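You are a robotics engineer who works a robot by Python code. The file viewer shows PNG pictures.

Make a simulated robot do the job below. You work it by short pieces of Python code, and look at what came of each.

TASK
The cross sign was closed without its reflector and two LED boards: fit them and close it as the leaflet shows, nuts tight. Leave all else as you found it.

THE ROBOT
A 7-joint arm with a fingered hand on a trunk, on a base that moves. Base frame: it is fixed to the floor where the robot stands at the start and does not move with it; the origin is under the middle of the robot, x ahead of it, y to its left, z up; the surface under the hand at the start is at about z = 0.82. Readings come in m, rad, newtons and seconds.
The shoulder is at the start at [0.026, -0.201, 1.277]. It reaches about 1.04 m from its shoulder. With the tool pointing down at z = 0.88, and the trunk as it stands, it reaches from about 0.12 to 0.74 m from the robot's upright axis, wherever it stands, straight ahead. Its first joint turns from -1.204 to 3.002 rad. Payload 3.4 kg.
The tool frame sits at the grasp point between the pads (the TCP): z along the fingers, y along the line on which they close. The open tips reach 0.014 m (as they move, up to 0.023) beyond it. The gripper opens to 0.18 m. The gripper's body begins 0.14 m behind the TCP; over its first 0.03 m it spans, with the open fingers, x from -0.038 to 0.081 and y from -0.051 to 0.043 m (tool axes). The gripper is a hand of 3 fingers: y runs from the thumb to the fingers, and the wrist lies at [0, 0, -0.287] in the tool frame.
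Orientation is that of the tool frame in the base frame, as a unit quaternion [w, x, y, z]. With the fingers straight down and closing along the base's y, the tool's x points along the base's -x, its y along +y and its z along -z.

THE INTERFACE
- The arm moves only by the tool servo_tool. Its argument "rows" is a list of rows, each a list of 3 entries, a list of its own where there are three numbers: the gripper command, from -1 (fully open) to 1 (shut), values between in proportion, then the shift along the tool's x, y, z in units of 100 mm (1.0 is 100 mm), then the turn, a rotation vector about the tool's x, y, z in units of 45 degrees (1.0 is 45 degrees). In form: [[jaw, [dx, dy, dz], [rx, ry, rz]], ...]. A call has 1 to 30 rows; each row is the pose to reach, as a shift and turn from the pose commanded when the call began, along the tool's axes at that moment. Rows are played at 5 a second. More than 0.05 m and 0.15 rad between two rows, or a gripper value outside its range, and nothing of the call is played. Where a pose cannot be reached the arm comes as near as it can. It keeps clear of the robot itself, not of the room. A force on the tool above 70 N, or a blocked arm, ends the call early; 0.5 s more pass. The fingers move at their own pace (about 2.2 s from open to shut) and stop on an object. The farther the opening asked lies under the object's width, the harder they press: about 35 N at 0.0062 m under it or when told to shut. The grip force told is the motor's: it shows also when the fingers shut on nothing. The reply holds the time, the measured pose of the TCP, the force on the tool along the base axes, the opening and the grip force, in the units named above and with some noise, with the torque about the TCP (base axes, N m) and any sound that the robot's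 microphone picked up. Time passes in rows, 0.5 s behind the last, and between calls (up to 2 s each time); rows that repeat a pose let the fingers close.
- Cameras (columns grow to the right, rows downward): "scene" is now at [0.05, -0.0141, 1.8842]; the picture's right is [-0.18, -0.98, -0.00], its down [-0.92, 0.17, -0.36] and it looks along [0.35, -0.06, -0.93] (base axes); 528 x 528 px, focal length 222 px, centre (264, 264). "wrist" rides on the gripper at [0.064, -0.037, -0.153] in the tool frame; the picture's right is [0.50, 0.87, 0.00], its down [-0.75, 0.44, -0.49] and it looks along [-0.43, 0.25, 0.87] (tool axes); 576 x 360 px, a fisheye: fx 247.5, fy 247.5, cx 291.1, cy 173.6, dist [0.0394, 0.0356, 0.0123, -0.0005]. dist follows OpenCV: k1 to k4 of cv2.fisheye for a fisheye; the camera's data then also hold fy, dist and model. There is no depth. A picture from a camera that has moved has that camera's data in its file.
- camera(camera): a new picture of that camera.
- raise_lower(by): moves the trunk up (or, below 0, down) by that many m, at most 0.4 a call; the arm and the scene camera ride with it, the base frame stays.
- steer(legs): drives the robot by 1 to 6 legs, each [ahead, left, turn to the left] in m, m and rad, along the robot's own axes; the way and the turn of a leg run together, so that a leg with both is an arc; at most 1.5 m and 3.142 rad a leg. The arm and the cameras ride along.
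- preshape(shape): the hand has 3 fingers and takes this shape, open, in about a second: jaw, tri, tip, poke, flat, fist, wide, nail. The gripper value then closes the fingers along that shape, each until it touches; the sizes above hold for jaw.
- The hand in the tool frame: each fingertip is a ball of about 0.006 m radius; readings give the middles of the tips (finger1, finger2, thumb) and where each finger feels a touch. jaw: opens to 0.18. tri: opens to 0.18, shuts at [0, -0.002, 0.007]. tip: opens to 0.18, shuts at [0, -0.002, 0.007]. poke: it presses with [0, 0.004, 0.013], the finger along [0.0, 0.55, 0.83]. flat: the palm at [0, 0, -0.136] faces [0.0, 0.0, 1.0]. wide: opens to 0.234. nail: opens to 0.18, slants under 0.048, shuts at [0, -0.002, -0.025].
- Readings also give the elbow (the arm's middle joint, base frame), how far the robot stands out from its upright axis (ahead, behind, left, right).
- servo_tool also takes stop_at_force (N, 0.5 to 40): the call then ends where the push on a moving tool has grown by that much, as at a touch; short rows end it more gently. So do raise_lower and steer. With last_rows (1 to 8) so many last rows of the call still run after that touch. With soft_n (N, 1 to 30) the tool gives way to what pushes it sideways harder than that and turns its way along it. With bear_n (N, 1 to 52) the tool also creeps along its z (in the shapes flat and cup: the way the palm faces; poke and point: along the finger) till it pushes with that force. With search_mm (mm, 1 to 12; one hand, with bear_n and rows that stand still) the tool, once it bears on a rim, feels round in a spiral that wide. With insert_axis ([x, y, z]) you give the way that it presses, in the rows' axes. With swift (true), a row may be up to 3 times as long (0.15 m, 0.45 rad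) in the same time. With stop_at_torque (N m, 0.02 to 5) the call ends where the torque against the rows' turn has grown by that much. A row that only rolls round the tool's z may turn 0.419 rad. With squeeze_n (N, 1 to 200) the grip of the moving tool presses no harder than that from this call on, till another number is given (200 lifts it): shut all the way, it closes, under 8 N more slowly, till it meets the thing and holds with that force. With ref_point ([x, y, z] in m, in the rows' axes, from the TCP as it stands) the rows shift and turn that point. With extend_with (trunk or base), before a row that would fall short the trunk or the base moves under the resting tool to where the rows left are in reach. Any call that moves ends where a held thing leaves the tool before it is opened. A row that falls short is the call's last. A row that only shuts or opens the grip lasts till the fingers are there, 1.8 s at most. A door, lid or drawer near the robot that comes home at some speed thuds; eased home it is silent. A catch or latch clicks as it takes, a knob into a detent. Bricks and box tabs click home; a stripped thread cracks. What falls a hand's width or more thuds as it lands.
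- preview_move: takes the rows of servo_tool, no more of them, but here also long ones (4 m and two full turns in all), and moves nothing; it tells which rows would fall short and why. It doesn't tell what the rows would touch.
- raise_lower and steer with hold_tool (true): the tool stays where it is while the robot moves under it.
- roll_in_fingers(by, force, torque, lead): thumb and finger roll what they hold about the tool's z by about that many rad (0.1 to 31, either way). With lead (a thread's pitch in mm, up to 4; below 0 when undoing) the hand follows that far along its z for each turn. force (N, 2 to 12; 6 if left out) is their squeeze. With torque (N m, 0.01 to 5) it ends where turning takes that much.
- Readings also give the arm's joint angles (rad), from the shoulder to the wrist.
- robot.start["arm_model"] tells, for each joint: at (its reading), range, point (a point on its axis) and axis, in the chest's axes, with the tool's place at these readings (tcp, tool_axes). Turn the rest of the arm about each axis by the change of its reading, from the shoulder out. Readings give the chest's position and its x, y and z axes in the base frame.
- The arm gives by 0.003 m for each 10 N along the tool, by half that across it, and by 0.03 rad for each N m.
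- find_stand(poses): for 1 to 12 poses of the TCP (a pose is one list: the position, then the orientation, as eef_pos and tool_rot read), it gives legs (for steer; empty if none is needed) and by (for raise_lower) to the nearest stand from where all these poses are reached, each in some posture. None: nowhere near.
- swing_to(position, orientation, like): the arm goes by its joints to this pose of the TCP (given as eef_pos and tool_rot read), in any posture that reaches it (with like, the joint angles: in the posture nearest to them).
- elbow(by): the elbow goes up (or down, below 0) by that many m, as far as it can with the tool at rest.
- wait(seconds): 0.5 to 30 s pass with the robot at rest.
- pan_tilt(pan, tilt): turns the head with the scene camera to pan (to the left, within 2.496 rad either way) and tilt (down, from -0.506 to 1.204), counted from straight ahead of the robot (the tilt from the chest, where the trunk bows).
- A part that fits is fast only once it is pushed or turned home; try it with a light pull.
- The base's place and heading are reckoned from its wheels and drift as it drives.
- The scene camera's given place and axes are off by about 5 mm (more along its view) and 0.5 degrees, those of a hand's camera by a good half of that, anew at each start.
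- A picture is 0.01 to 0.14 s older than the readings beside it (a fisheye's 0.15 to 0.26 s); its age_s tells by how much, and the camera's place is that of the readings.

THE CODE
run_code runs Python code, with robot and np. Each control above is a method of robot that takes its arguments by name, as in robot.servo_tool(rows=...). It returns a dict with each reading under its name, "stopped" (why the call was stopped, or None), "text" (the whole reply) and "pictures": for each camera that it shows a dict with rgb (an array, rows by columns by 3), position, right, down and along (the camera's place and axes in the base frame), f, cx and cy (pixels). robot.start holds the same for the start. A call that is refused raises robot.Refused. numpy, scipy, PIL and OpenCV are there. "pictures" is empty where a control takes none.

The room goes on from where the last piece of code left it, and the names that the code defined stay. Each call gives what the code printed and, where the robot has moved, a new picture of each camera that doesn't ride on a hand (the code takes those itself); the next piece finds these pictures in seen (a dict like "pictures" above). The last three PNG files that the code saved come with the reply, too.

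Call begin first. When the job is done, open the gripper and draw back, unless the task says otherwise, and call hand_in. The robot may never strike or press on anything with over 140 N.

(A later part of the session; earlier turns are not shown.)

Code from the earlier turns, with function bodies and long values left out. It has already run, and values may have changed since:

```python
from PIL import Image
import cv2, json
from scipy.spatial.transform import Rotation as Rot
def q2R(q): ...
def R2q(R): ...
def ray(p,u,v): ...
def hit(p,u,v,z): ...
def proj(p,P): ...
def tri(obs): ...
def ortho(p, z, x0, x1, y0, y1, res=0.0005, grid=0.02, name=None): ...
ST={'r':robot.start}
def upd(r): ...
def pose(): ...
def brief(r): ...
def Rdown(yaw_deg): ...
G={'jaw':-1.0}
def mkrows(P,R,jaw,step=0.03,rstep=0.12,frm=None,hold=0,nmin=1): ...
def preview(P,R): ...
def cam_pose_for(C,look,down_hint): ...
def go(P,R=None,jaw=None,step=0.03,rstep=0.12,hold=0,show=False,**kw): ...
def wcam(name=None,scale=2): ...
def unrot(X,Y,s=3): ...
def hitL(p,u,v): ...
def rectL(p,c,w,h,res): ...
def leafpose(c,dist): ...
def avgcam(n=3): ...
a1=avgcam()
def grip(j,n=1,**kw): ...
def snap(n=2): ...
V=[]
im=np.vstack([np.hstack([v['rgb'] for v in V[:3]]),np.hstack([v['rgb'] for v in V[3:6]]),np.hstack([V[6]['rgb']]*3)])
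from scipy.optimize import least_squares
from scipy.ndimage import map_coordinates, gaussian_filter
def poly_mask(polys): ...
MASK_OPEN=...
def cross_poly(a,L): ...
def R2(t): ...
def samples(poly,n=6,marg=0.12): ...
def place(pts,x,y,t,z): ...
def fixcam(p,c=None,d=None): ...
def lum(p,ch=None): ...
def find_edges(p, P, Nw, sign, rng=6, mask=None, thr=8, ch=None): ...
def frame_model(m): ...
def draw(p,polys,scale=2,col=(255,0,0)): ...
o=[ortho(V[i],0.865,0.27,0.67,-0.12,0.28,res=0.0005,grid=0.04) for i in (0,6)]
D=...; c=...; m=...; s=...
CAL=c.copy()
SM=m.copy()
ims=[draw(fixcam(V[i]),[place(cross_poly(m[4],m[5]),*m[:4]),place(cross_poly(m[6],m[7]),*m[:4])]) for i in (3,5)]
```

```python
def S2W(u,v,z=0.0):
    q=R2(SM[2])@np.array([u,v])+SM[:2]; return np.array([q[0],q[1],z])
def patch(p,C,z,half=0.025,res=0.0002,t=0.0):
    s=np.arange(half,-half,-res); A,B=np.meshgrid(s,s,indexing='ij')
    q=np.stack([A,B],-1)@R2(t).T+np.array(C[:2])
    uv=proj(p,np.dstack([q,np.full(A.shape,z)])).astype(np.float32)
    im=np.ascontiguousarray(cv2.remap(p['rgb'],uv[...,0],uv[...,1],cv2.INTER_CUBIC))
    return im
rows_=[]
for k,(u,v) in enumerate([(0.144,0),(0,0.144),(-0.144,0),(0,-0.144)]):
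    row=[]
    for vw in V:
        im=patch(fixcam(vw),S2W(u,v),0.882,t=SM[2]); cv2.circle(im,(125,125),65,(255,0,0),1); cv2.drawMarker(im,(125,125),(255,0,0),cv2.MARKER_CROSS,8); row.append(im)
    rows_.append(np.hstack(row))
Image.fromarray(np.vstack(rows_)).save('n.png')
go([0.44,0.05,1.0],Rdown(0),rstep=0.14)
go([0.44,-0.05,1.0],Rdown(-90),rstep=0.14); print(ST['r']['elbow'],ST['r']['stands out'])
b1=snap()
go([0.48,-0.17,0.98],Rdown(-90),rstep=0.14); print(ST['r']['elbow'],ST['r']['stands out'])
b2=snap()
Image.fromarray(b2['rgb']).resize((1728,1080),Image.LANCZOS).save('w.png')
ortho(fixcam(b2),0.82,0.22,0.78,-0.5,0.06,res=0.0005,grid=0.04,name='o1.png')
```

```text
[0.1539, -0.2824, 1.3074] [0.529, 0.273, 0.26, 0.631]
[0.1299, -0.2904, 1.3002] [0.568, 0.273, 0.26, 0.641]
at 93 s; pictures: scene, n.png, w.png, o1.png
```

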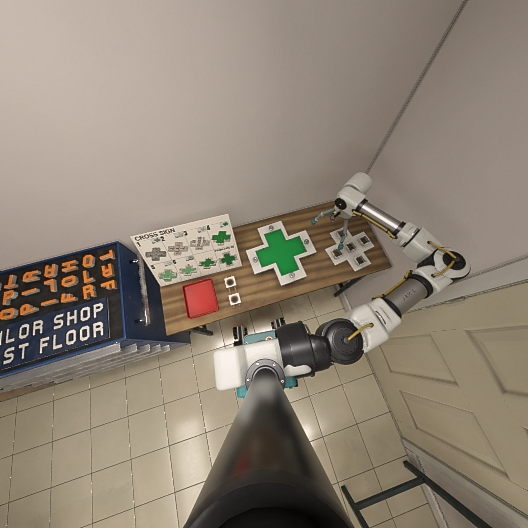

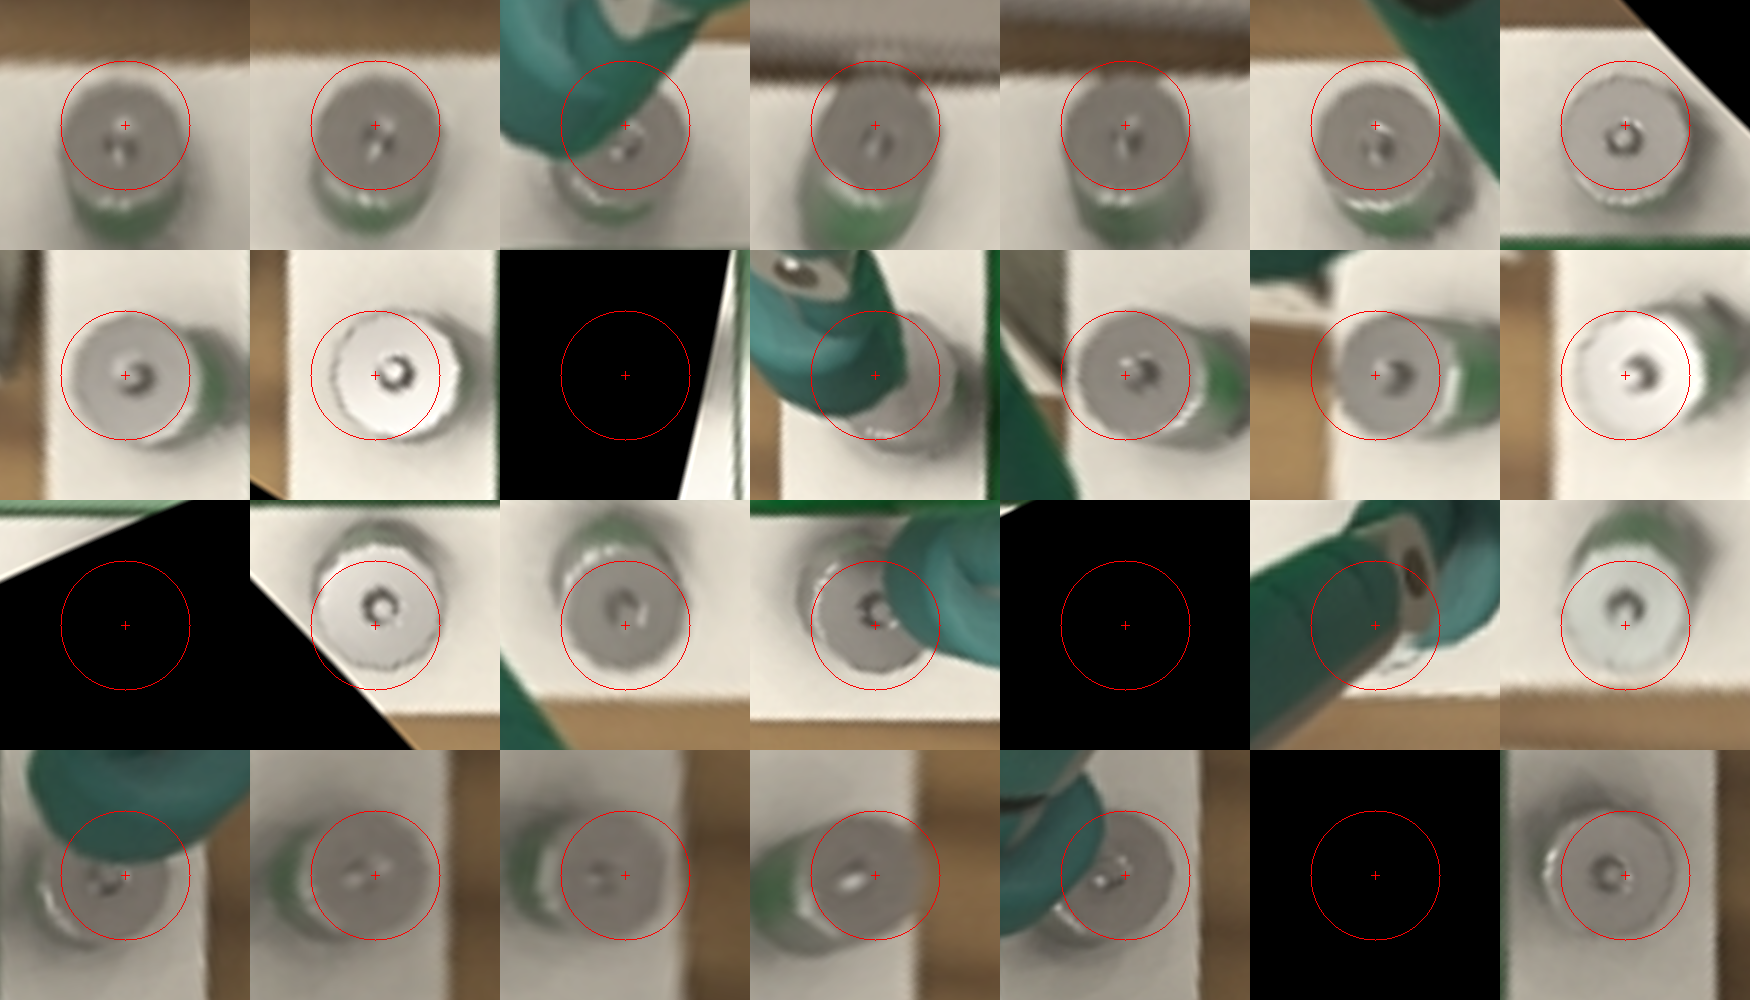

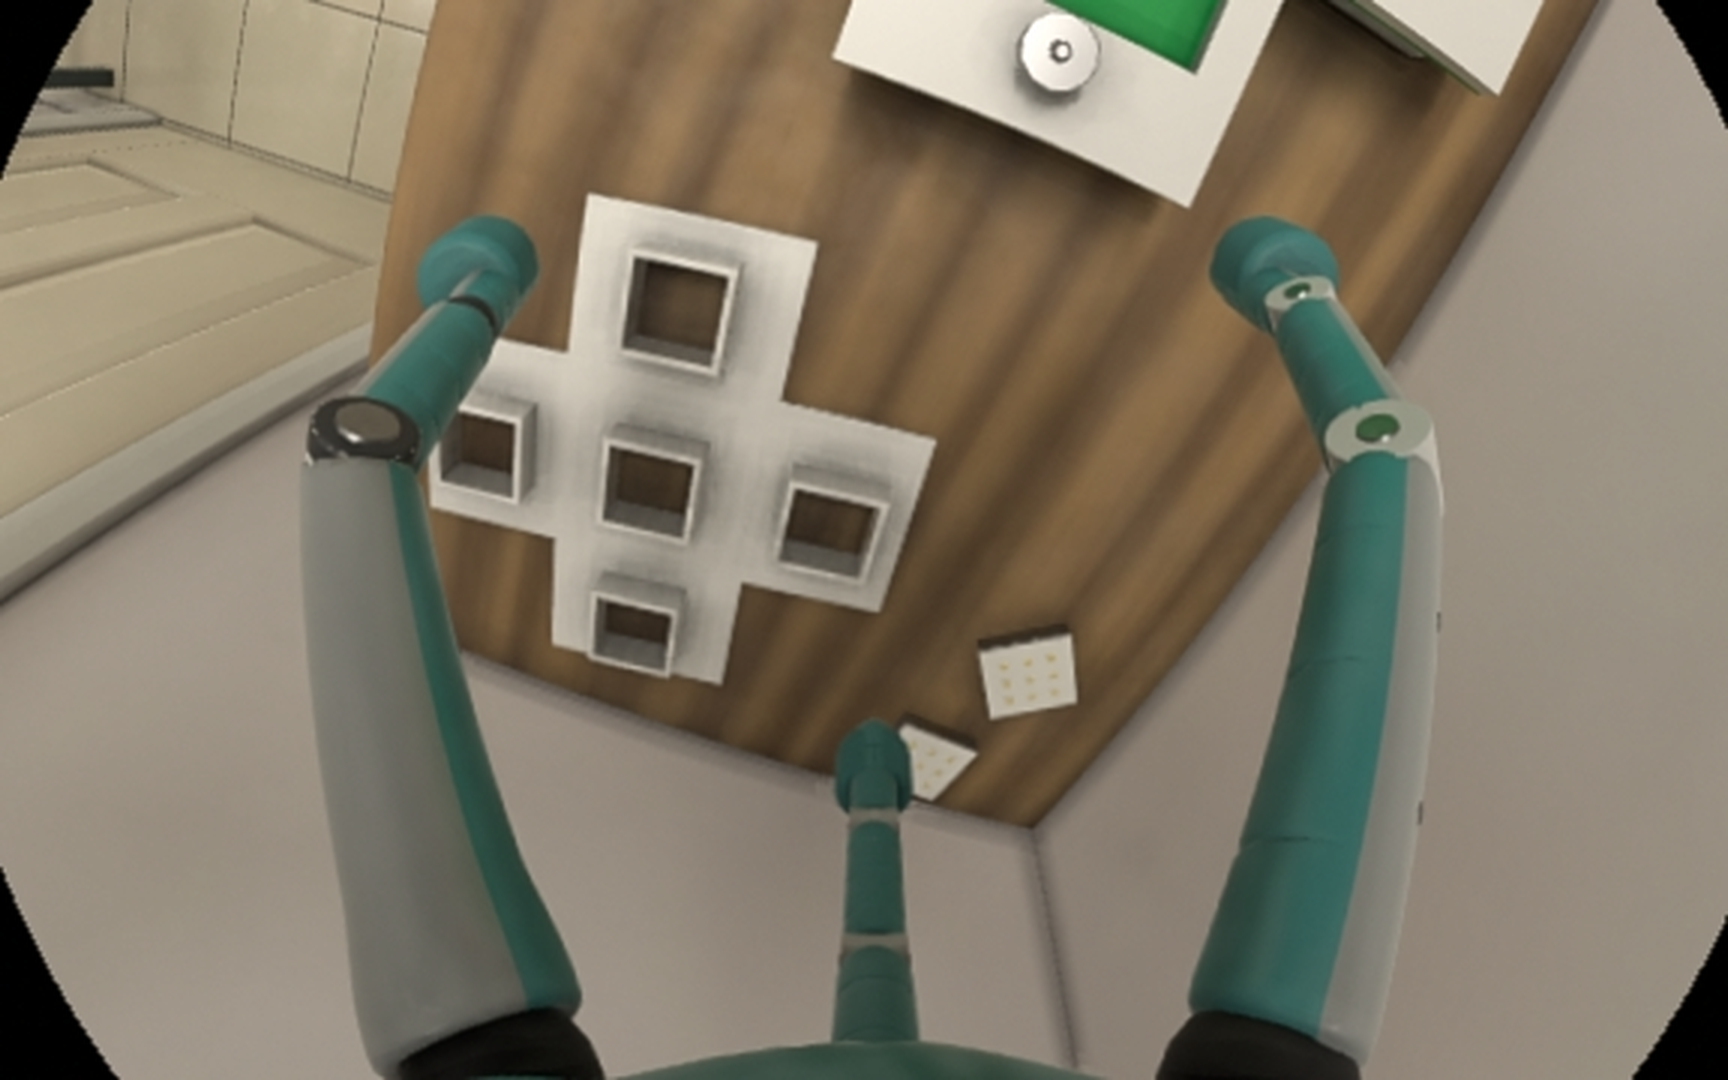

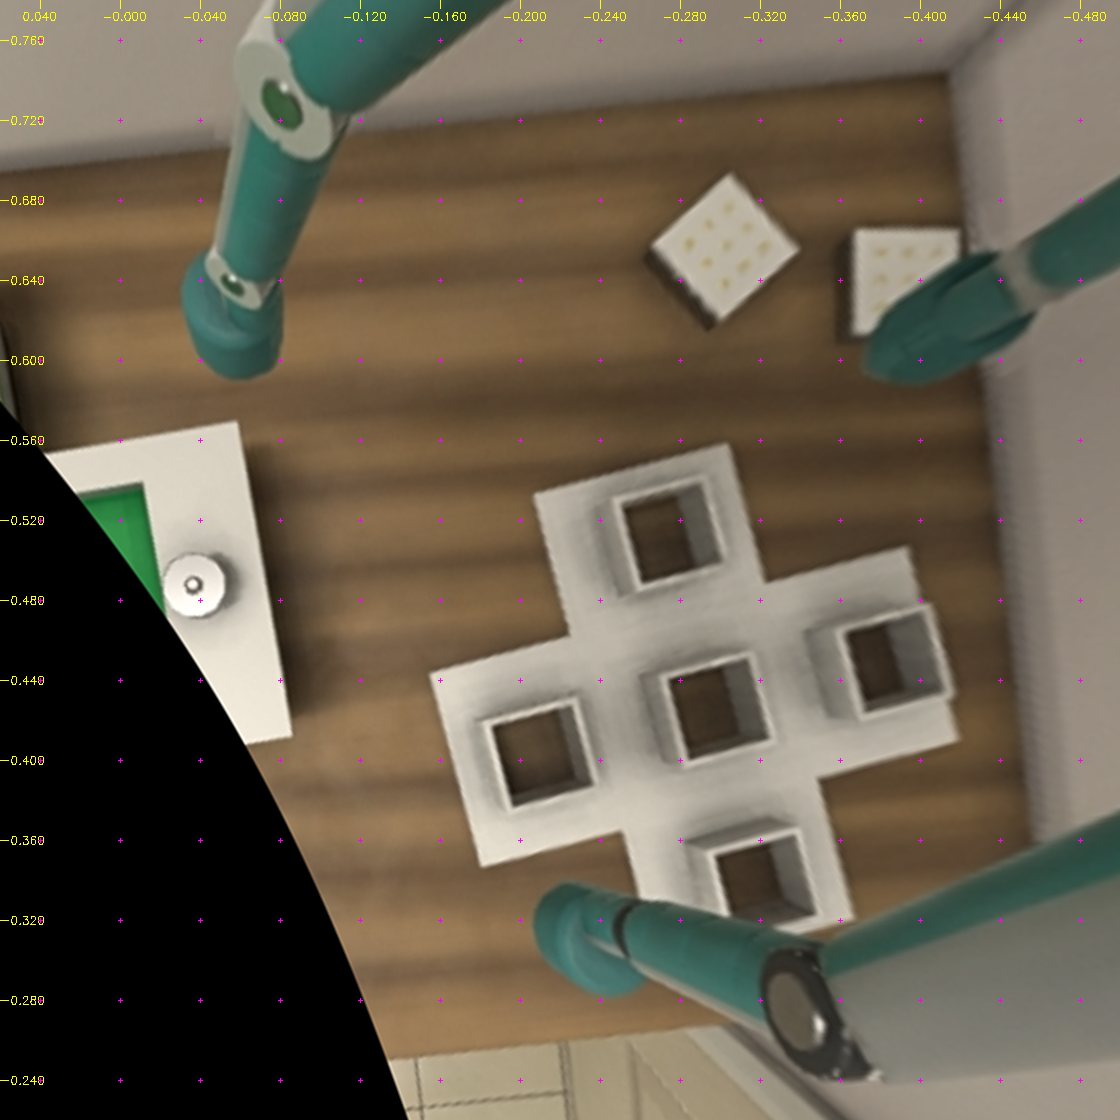

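```python
go([0.44,0.05,1.02],Rdown(-45),rstep=0.14)
def finger_profile(p,res=0.00025):
    # plane of finger1: radial direction (cos30, sin30) in tool axes
    er=np.array([0.866,0.5,0]); rr=np.arange(0.0,0.15,res); zz=np.arange(-0.12,0.025,res)
    Z,Rr=np.meshgrid(zz,rr,indexing='ij')
    Pt=Rr[...,None]*er+Z[...,None]*np.array([0,0,1.])
    Pw=Pt@p['R'].T+p['tcp']
    uv=proj(fixcam(p),Pw).astype(np.float32)
    im=np.ascontiguousarray(cv2.remap(p['rgb'],uv[...,0],uv[...,1],cv2.INTER_CUBIC))
    t=p['tips'][0]; cv2.circle(im,(int(np.hypot(t[0],t[1])/res),int((t[2]+0.12)/res)),int(0.006/res),(255,0,0),1)
    for k in np.arange(0,0.15,0.02): cv2.putText(im,'%d'%round(k*1000),(int(k/res),12),0,0.4,(255,255,0),1); cv2.line(im,(int(k/res),0),(int(k/res),20),(255,255,0),1)
    for k in np.arange(-0.1,0.025,0.02): cv2.putText(im,'%d'%round(k*1000),(0,int((k+0.12)/res)),0,0.4,(255,255,0),1)
    return im
out=[]
upd(robot.preshape(shape='wide'))
for j in [-1,-0.8,-0.5,0.3]:
    grip(j,3); p=snap(1); print(j,ST['r']['width'],p['tips'][0]); out.append(finger_profile(p))
upd(robot.preshape(shape='tip'))
for j in [0.3,0.72]:
    grip(j,3); p=snap(1); print(j,ST['r']['width'],p['tips'][0]); out.append(finger_profile(p))
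Image.fromarray(np.vstack([np.hstack(out[:3]),np.hstack(out[3:])])).save('f.png')
Image.fromarray(a1['rgb'][0:260,0:160][::-1,::-1]).resize((800,1300),Image.LANCZOS).save('w.png')
```

```text
-1 0.2336 [ 0.1086  0.0621 -0.0102]
-0.8 0.2096 [ 0.0963  0.0558 -0.0015]
-0.5 0.175 [0.0808 0.0473 0.0086]
0.3 0.0819 [0.0409 0.0233 0.007 ]
0.3 0.063 [0.0327 0.0185 0.007 ]
0.72 0.0264 [0.0163 0.0087 0.0069]
at 109 s; pictures: scene, f.png, w.png
```

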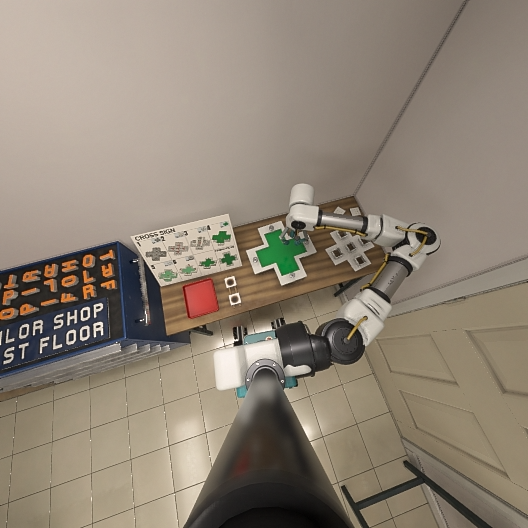

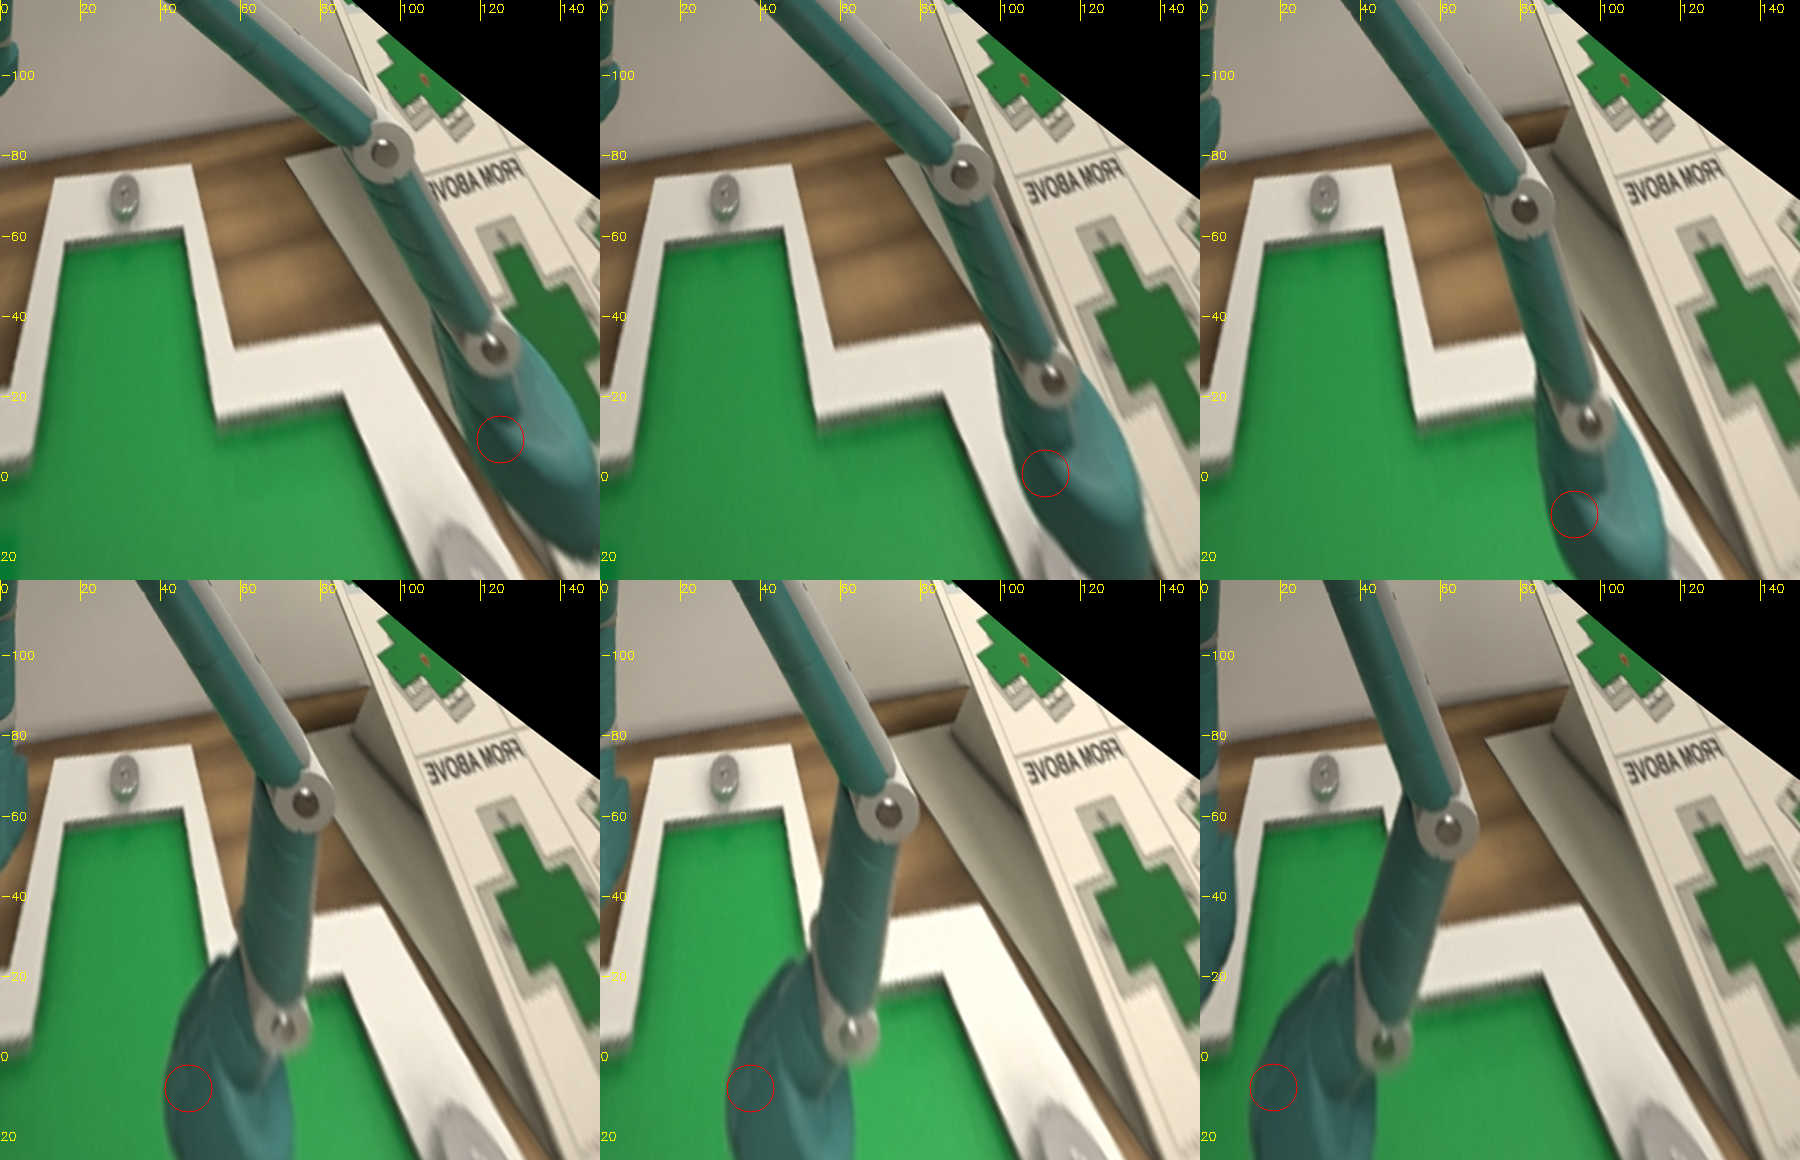

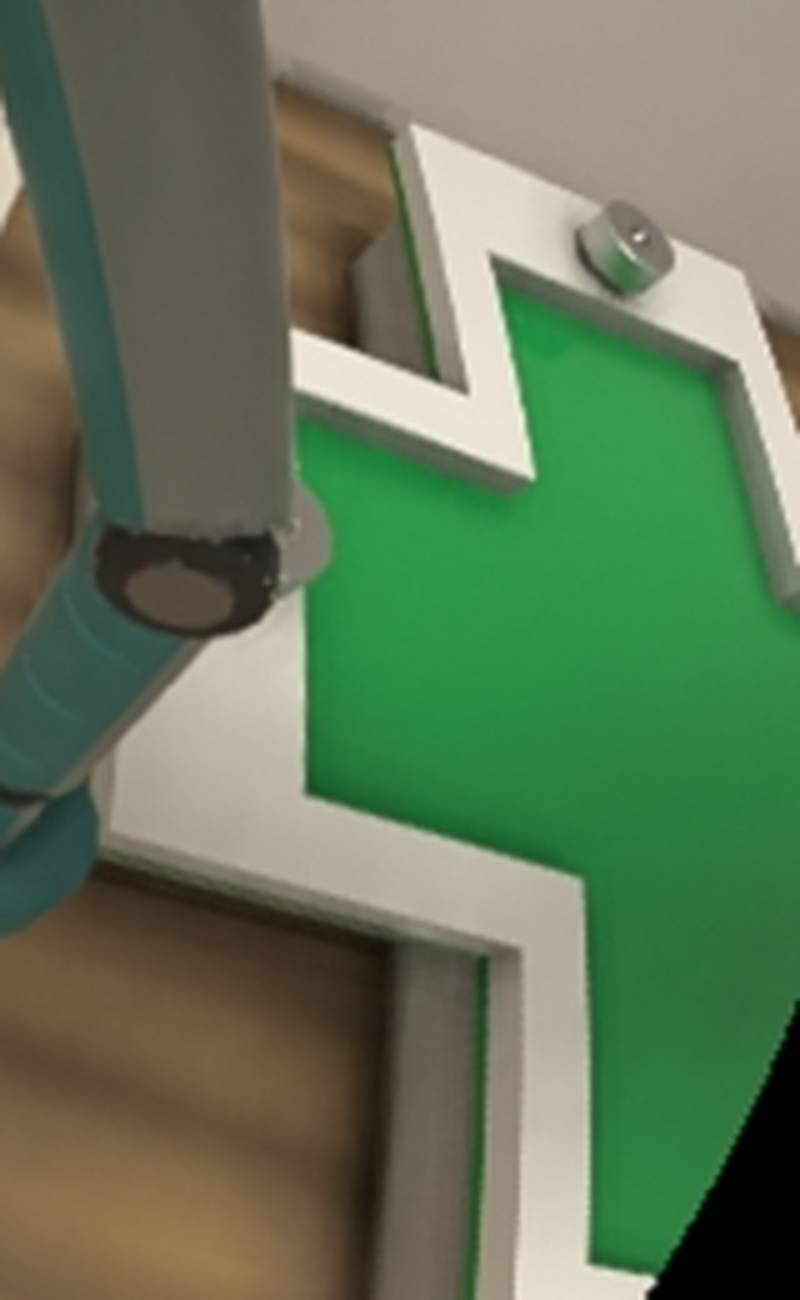

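```python
def rd(n=1,s=0.5):
    rs=[robot.wait(seconds=s) for i in range(n)]
    r=dict(rs[-1]); r['eef_pos']=np.mean([x['eef_pos'] for x in rs],0).round(5).tolist()
    r['tool_rot']=R2q(Rot.from_matrix([q2R(x['tool_rot']) for x in rs]).mean().as_matrix())
    r['force']=np.mean([x['force'] for x in rs],0).round(2).tolist(); r['ft_torque']=np.mean([x['ft_torque'] for x in rs],0).round(3).tolist()
    r['fingertips']=np.mean([x['fingertips'] for x in rs],0).round(4).tolist()
    return upd(r)
for i in range(5):
    r=robot.wait(seconds=0.5); p=wcam(); print(r['eef_pos'],r['tool_rot'],r['force'],p['position'],p['along'])
def goto(P,R=None,jaw=None,tol=0.0006,rtol=0.003,it=2,**kw):
    if R is None: R=pose()[1]
    r=go(P,R,jaw,**kw)
    if r['stopped']: return r
    for i in range(it+1):
        r=rd(2); p,Rc=pose(); e=np.linalg.norm(p-P); er=Rot.from_matrix(Rc.T@R).magnitude()
        if (e<tol and er<rtol) or i==it: break
        r=go(P,R,jaw)
    return r
def down(d,f=2.0,step=0.002,**kw):
    p,R=pose(); n=int(np.ceil(abs(d)/step)); n=min(n,30)
    v=R.T@np.array([0,0,-d])
    rows=[[G['jaw'],(v*i/n*10).tolist(),[0,0,0]] for i in range(1,n+1)]
    return upd(robot.servo_tool(rows=rows,stop_at_force=f,**kw))
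grip(0.95,2)
for name,xy,z0 in [('face',S2W(0,0),0.885),('frame',S2W(-0.146,0.048),0.895),('table',[0.30,-0.09],0.85)]:
    p,R=pose(); go([p[0],p[1],max(p[2],0.93)],Rdown(0)); go([xy[0],xy[1],0.93],Rdown(0)); goto([xy[0],xy[1],z0],Rdown(0))
    r=down(0.03,2.0,0.001); print(name,r['stopped']); r=rd(2); print(brief(r),r['fingertips'])
    go(pose()[0]+[0,0,0.03])
print(r['text'])
```

```text
[0.44, 0.0499, 1.019] [0.001, 0.382, 0.924, 0.0] [-0.4, 0.0, -0.4] [0.3695 0.0682 1.1727] [ 0.4762 -0.1265 -0.8702]
[0.44, 0.0499, 1.019] [0.001, 0.382, 0.924, 0.0] [0.5, 0.6, 0.5] [0.3695 0.0682 1.1727] [ 0.4762 -0.1265 -0.8702]
[0.44, 0.0499, 1.019] [0.001, 0.382, 0.924, 0.0] [-0.5, 0.4, -0.1] [0.3695 0.0682 1.1727] [ 0.4762 -0.1265 -0.8702]
[0.44, 0.0499, 1.019] [0.001, 0.382, 0.924, 0.0] [-0.2, -0.8, 0.2] [0.3695 0.0682 1.1727] [ 0.4762 -0.1265 -0.8702]
[0.44, 0.0499, 1.019] [0.001, 0.382, 0.924, 0.0] [-1.2, 0.0, -0.2] [0.3695 0.0682 1.1727] [ 0.4762 -0.1265 -0.8702]
face stopped in row 9: the force on the tool changed by as much as was asked; the commanded pose now lies on the row's line, as far along as the tool got
clock 124.4 | eef_pos [0.4554, 0.0853, 0.87875] | tool_rot [0.000999995500030375, -0.001999991000060751, 0.9999955000303749, -0.00199999100006075] | force [-0.15, 0.25, 0.3] | ft_torque [0.0, 0.0, -0.01] | width 0.0071 | gripper_force 0.0 | stopped None [[0.0074, 0.0033, 0.007], [-0.0065, 0.0036, 0.0067], [-0.0006, -0.0084, 0.007]]
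frame None
clock 140.4 | eef_pos [0.3273, 0.1025, 0.88965] | tool_rot [-0.004999917502041819, 0.0019999670008167274, 0.9999835004083637, -0.001999967000816727] | force [-0.25, -0.15, 0.5] | ft_torque [0.03, 0.01, -0.01] | width 0.0045 | gripper_force 0.1 | stopped None [[0.0078, 0.0029, 0.007], [-0.0065, 0.0036, 0.0067], [0.0, -0.0086, 0.0074]]
table stopped in row 17: the force on the tool changed by as much as was asked; the commanded pose now lies on the row's line, as far along as the tool got
clock 153.9 | eef_pos [0.30055, -0.0899, 0.8348] | tool_rot [0.0, -0.0009999990000014998, 0.9999990000015, 0.0009999990000015004] | force [0.45, -0.5, -0.1] | ft_torque [0.005, 0.0, -0.005] | width 0.0059 | gripper_force 0.1 | stopped None [[0.0075, 0.0042, 0.007], [-0.008, 0.0053, 0.0064], [0.0008, -0.0088, 0.0066]]
clock: 153.9
eef_pos: [0.3006, -0.0899, 0.8348]
tool_rot: [0.0, -0.001, 1.0, 0.001]
force: [0.0, 0.2, 0.5]
mean force: [-0.22, 0.16, 0.13]
ft_torque: [-0.01, -0.02, -0.02]
width: 0.0059
gripper_force: 0.1
shape: tip
fingertips: [[0.008, 0.0048, 0.0073], [-0.008, 0.0053, 0.0064], [0.0008, -0.0088, 0.0066]]
joint angles: [-0.005, 1.381, -0.522, 2.402, 1.03, -1.374, -0.637]
elbow: [0.0191, -0.3047, 1.2134]
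trunk travel left (down, up): [-0.407, 0.136]
robot x, y, heading: [-0.0307, 0.2715, -0.003]
stands out: [0.39, 0.273, 0.26, 0.661]
chest position: [-0.0252, 0.2643, 1.3002]
chest axes: [[0.9999, -0.0039, -0.0142], [0.004, 1.0, 0.0055], [0.0141, -0.0056, 0.9999]]
head pan, tilt: [-0.183, 1.201]
at 155 s; pictures: scene
```

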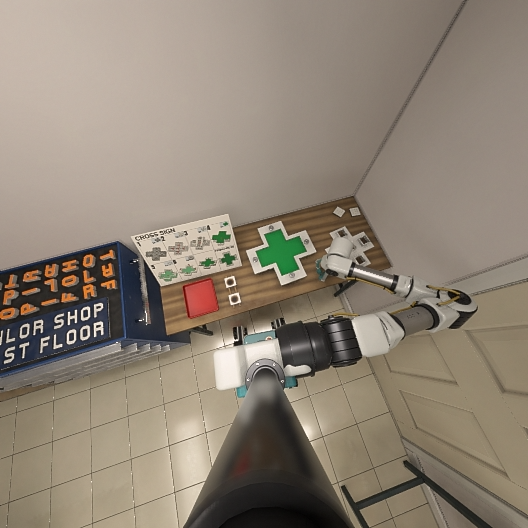

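```python
def touch(xy,z0,d=0.02,f=4.0,R=None):
    R=Rdown(0) if R is None else R
    goto([xy[0],xy[1],z0],R,it=1)
    r=down(d,f,0.001); s=r['stopped']; z1=r['eef_pos'][2]; f1=r['force']; r=rd(2)
    print('touch',np.round(xy,3)[:2],bool(s),z1,f1,r['eef_pos'],r['force'],r['fingertips'])
    go(pose()[0]+[0,0,0.02])
touch([0.32,-0.11],0.842)
go([0.32,-0.11,0.93]); q=S2W(0.045,-0.146); go([q[0],q[1],0.93]); touch(q,0.893)
go([q[0],q[1],0.93]); q=S2W(0.0,-0.06); go([q[0],q[1],0.93]); touch(q,0.885)
go([q[0],q[1],0.95])
```

```text
touch [ 0.32 -0.11] True 0.8345 [-0.2, 0.4, 1.1] [0.31935, -0.1112, 0.83455] [0.65, 0.15, 1.5] [[0.0072, 0.0044, 0.0067], [-0.0068, 0.0045, 0.0074], [-0.0004, -0.0094, 0.007]]
touch [ 0.524 -0.05 ] True 0.8883 [-0.5, 0.7, 0.7] [0.52545, -0.04915, 0.8875] [-0.05, 0.75, 2.3] [[0.0082, 0.0038, 0.0067], [-0.0074, 0.0042, 0.0081], [0.0001, -0.0087, 0.007]]
touch [0.465 0.027] True 0.8803 [-0.7, -0.4, 2.6] [0.46535, 0.02805, 0.88] [-0.35, -0.2, 2.75] [[0.0068, 0.0038, 0.0068], [-0.0074, 0.004, 0.0066], [0.0001, -0.0089, 0.0061]]
at 185 s; pictures: scene
```

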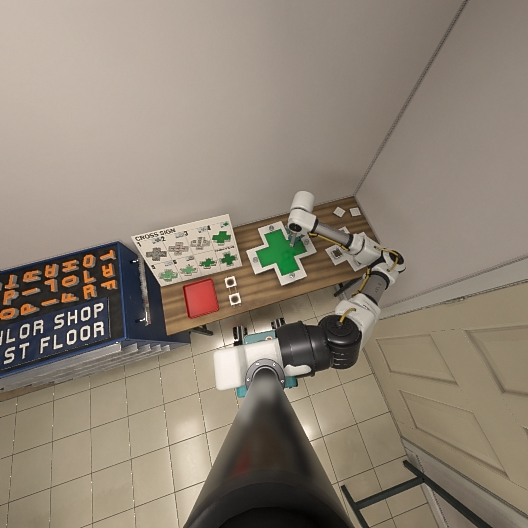

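```python
def draw_tips(p,scale=6,c=None):
    q=fixcam(p,c); out=[]
    for t in p['tips']:
        Pw=p['R']@t+p['tcp']; d=Pw-q['position']; d/=np.linalg.norm(d); e1=np.cross(d,[0.3,0.2,1]); e1/=np.linalg.norm(e1); e2=np.cross(d,e1)
        an=np.linspace(0,2*np.pi,30); C=Pw+0.006*(np.cos(an)[:,None]*e1+np.sin(an)[:,None]*e2)
        im=draw(q,[C],scale); u,v=(proj(q,Pw)*scale).astype(int); out.append(im[v-200:v+200,u-200:u+200])
    return np.hstack(out)
upd(robot.preshape(shape='jaw')); grip(-1,3); rd(4); tp=np.array(ST['r']['fingertips']); p=snap(); p['tips']=tp
A=draw_tips(p)
grip(0.3,3); rd(4); tp=np.array(ST['r']['fingertips']); p2=snap(); p2['tips']=tp
Image.fromarray(np.vstack([A,draw_tips(p2)])).save('f.png')
grip(-1,3)
go([0.42,-0.12,0.96],Rdown(-100),rstep=0.14); b3=snap()
go([0.40,-0.27,0.93],Rdown(-40),rstep=0.14); b4=snap(); print(ST['r']['elbow'],ST['r']['stands out'])
go([0.42,-0.27,0.95],Rdown(40),rstep=0.14); b5=snap()
o=[ortho(fixcam(v),0.836,0.28,0.58,-0.44,-0.14,res=0.0005,grid=0.04) for v in (b2,b3,b4,b5)]
Image.fromarray(np.vstack([np.hstack(o[:2]),np.hstack(o[2:])])).save('o1.png')
```

```text
[0.0357, -0.3108, 1.2737] [0.534, 0.273, 0.26, 0.661]
at 205 s; pictures: scene, f.png, o1.png
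```

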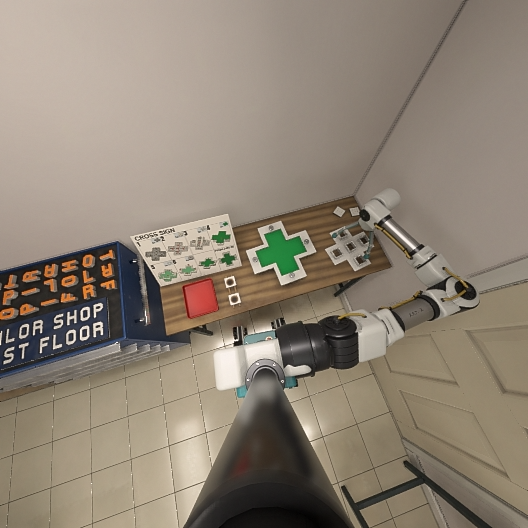

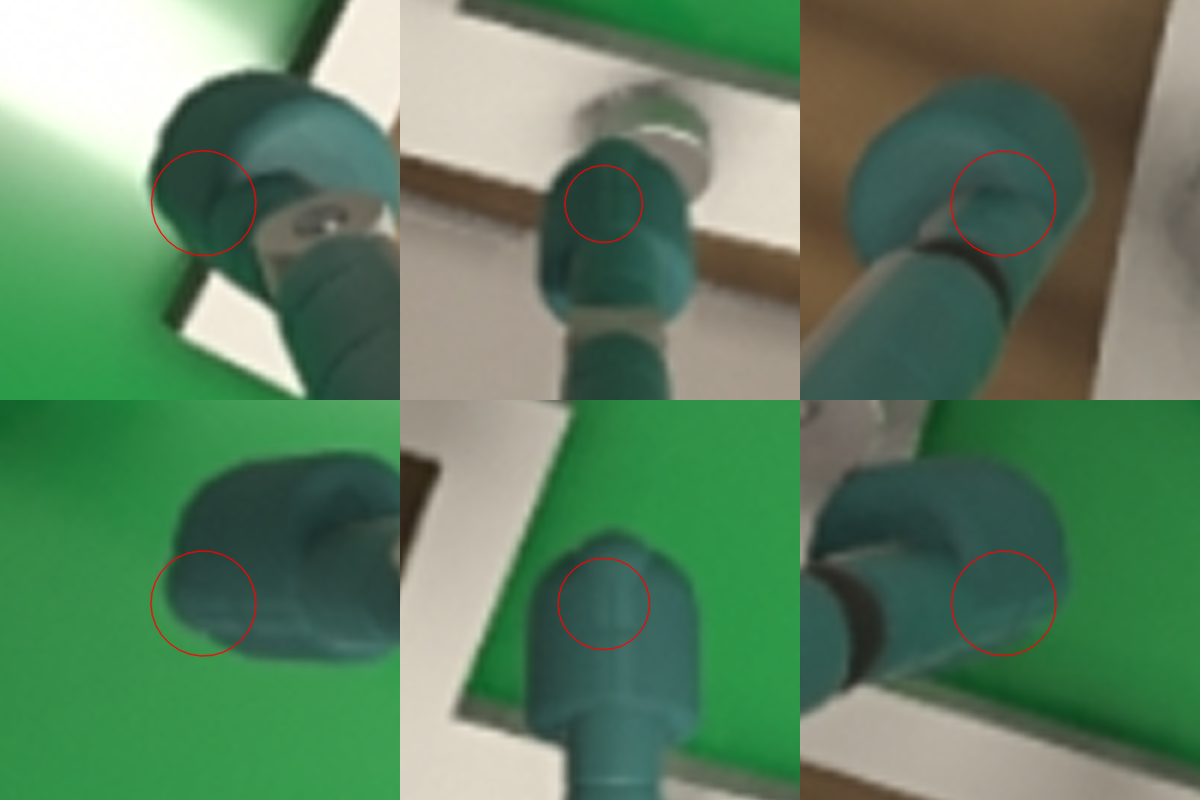

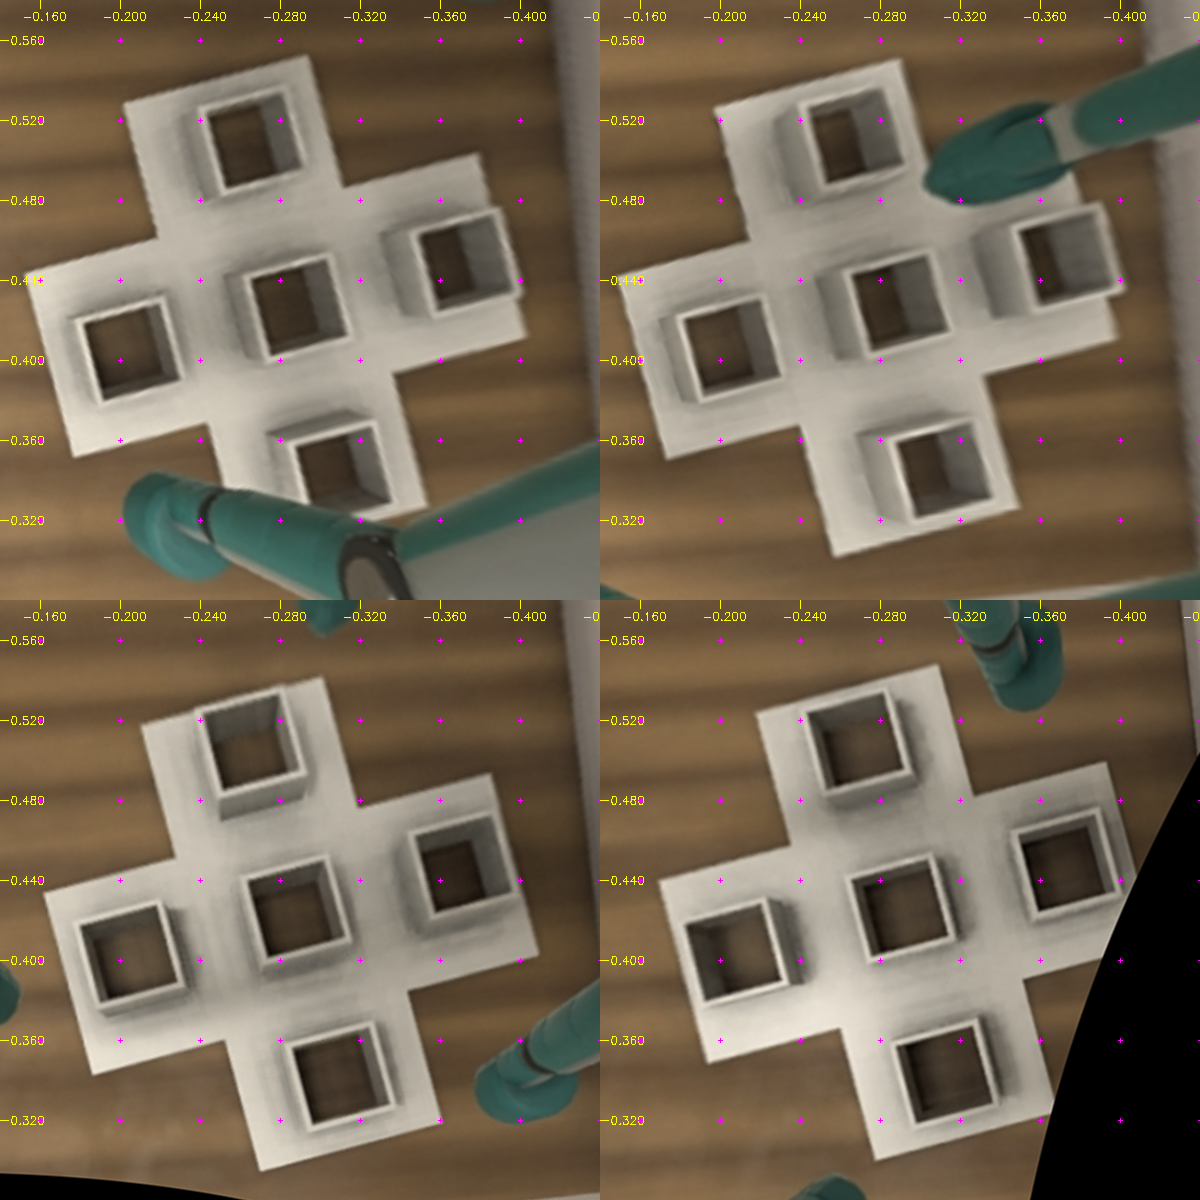

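```python
def sq(h,c=(0,0)): return np.array([(h,-h),(h,h),(-h,h),(-h,-h)],float)+c
def refl_model(m):
    x,y,t,z,a,L=m[:6]
    p1,n1=samples(cross_poly(a,L)); P=place(p1,x,y,t,z); N=n1@R2(t).T
    return P,np.c_[N,np.zeros(len(N))]
c=CAL+np.array([0,0.00295,-0.0052,0,0,0]); m=SM.copy(); m[3]=0.874
mr=np.array([0.4255,-0.289,np.radians(14),0.823,0.05,0.1225])
VV=V+[a1,b1,b2,b3,b4,b5]; useF=list(range(7))+[7,8,9]; useR=[8,9,10,11,12,2,6]
D=np.zeros((len(VV),6))
for it,rng in enumerate([6,4,3,2.5]):
    P,N=frame_model(m); EF={i:find_edges(fixcam(VV[i],c,D[i]),P,N,-1,rng=rng,mask=MASK_OPEN) for i in useF}
    P,N=refl_model(mr); ER={i:find_edges(fixcam(VV[i],c,D[i]),P,N,-1,rng=rng,mask=MASK_OPEN) for i in useR}
    def res(z):
        P,N=frame_model(z[:8]); Pr,_=refl_model(z[14:20]); out=[]
        for i,v in enumerate(VV):
            q=fixcam(v,z[8:14],z[20+6*i:26+6*i])
            if i in EF: e,n,ok=EF[i]; out.append(((proj(q,P)-e)*n).sum(1)[ok]/0.6)
            if i in ER: e,n,ok=ER[i]; out.append(((proj(q,Pr)-e)*n).sum(1)[ok]/0.6)
        out.append(z[8:11]/0.005); out.append(z[11:14]/0.007); out.append([(z[3]-0.874)/0.0003])
        d=z[20:].reshape(-1,6); out.append((d[:,:3]/0.0005).ravel()); out.append((d[:,3:]/0.002).ravel())
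        return np.concatenate(out)
    s=least_squares(res,np.r_[m,c,mr,D.ravel()],loss='soft_l1',x_scale=0.001)
    m=s.x[:8];c=s.x[8:14];mr=s.x[14:20];D=s.x[20:].reshape(-1,6)
    print(m,np.degrees(m[2]),c,mr,np.degrees(mr[2]),np.median(np.abs(s.fun))*0.6,len(s.fun))
print(D); print(np.sqrt(np.diag(np.linalg.inv(s.jac.T@s.jac)))[:20])
CAL=c.copy(); SM=m.copy(); RM=mr.copy()
Image.fromarray(np.vstack([draw_tips(p),draw_tips(p2)])).save('f.png')
pol=[place(cross_poly(mr[4],mr[5]),*mr[:4])]+[place(sq(0.0225,cc),*mr[:3],0.842) for cc in [(0,0),(0.085,0),(-0.085,0),(0,0.085),(0,-0.085)]]
Image.fromarray(np.vstack([draw(fixcam(VV[i],c,D[i]),pol) for i in (10,11)])).save('w.png')
```

```text
[0.4545 0.0866 0.1714 0.874  0.0672 0.1671 0.0486 0.1235] 9.82218429991835 [-0.      0.0018 -0.0038  0.0004  0.0018 -0.0018] [ 0.4261 -0.2887  0.2585  0.8211  0.0509  0.1246] 14.808783990048402 0.09060830018515885 1474
[0.4545 0.0866 0.1717 0.874  0.0671 0.167  0.0486 0.1235] 9.837565076637983 [-0.      0.0018 -0.0037  0.0002  0.002  -0.002 ] [ 0.4261 -0.2887  0.2589  0.821   0.0508  0.1246] 14.831157678069674 0.08719450855525421 1470
[0.4545 0.0865 0.1717 0.874  0.0671 0.167  0.0487 0.1235] 9.835171469118885 [-0.0001  0.0017 -0.0038 -0.      0.002  -0.0019] [ 0.4261 -0.2887  0.2587  0.8211  0.0508  0.1246] 14.82368007939715 0.08383539426117094 1464
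[0.4545 0.0865 0.1717 0.874  0.0671 0.167  0.0487 0.1235] 9.835791170568891 [-0.0001  0.0017 -0.0038 -0.0001  0.002  -0.0019] [ 0.4261 -0.2887  0.2587  0.8211  0.0508  0.1246] 14.823549129426818 0.08243965647863559 1464
[[ 0.0005 -0.0003 -0.0002 -0.0007 -0.0015 -0.0002]
 [-0.0002  0.0006  0.      0.0014  0.0002 -0.0003]
 [ 0.0002 -0.0002  0.0004  0.0002 -0.0005  0.001 ]
 [ 0.0004  0.0001 -0.     -0.0004 -0.0005  0.0015]
 [-0.     -0.0001  0.0003  0.0009  0.0008 -0.0001]
 [ 0.0003  0.0001  0.001   0.0009 -0.0001  0.0003]
 [-0.0002 -0.0002 -0.0002 -0.      0.0003 -0.0004]
 [-0.0003 -0.     -0.0002 -0.      0.001   0.0005]
 [ 0.0001  0.0002 -0.0007  0.0008 -0.0002  0.0007]
 [-0.0001  0.     -0.0005 -0.0001  0.001   0.0002]
 [-0.0009  0.0001  0.      0.0005  0.0032 -0.001 ]
 [ 0.0002 -0.0004 -0.0001 -0.0013 -0.0005 -0.0014]
 [-0.0002  0.0001  0.0007  0.0014  0.0008 -0.0006]]
[0.0003 0.0002 0.0014 0.0003 0.0001 0.0003 0.0001 0.0002 0.0003 0.0003 0.0005 0.0009 0.001  0.0013 0.0005 0.0005 0.0016 0.0007 0.0001 0.0003]
at 205 s; pictures: f.png, w.png
```

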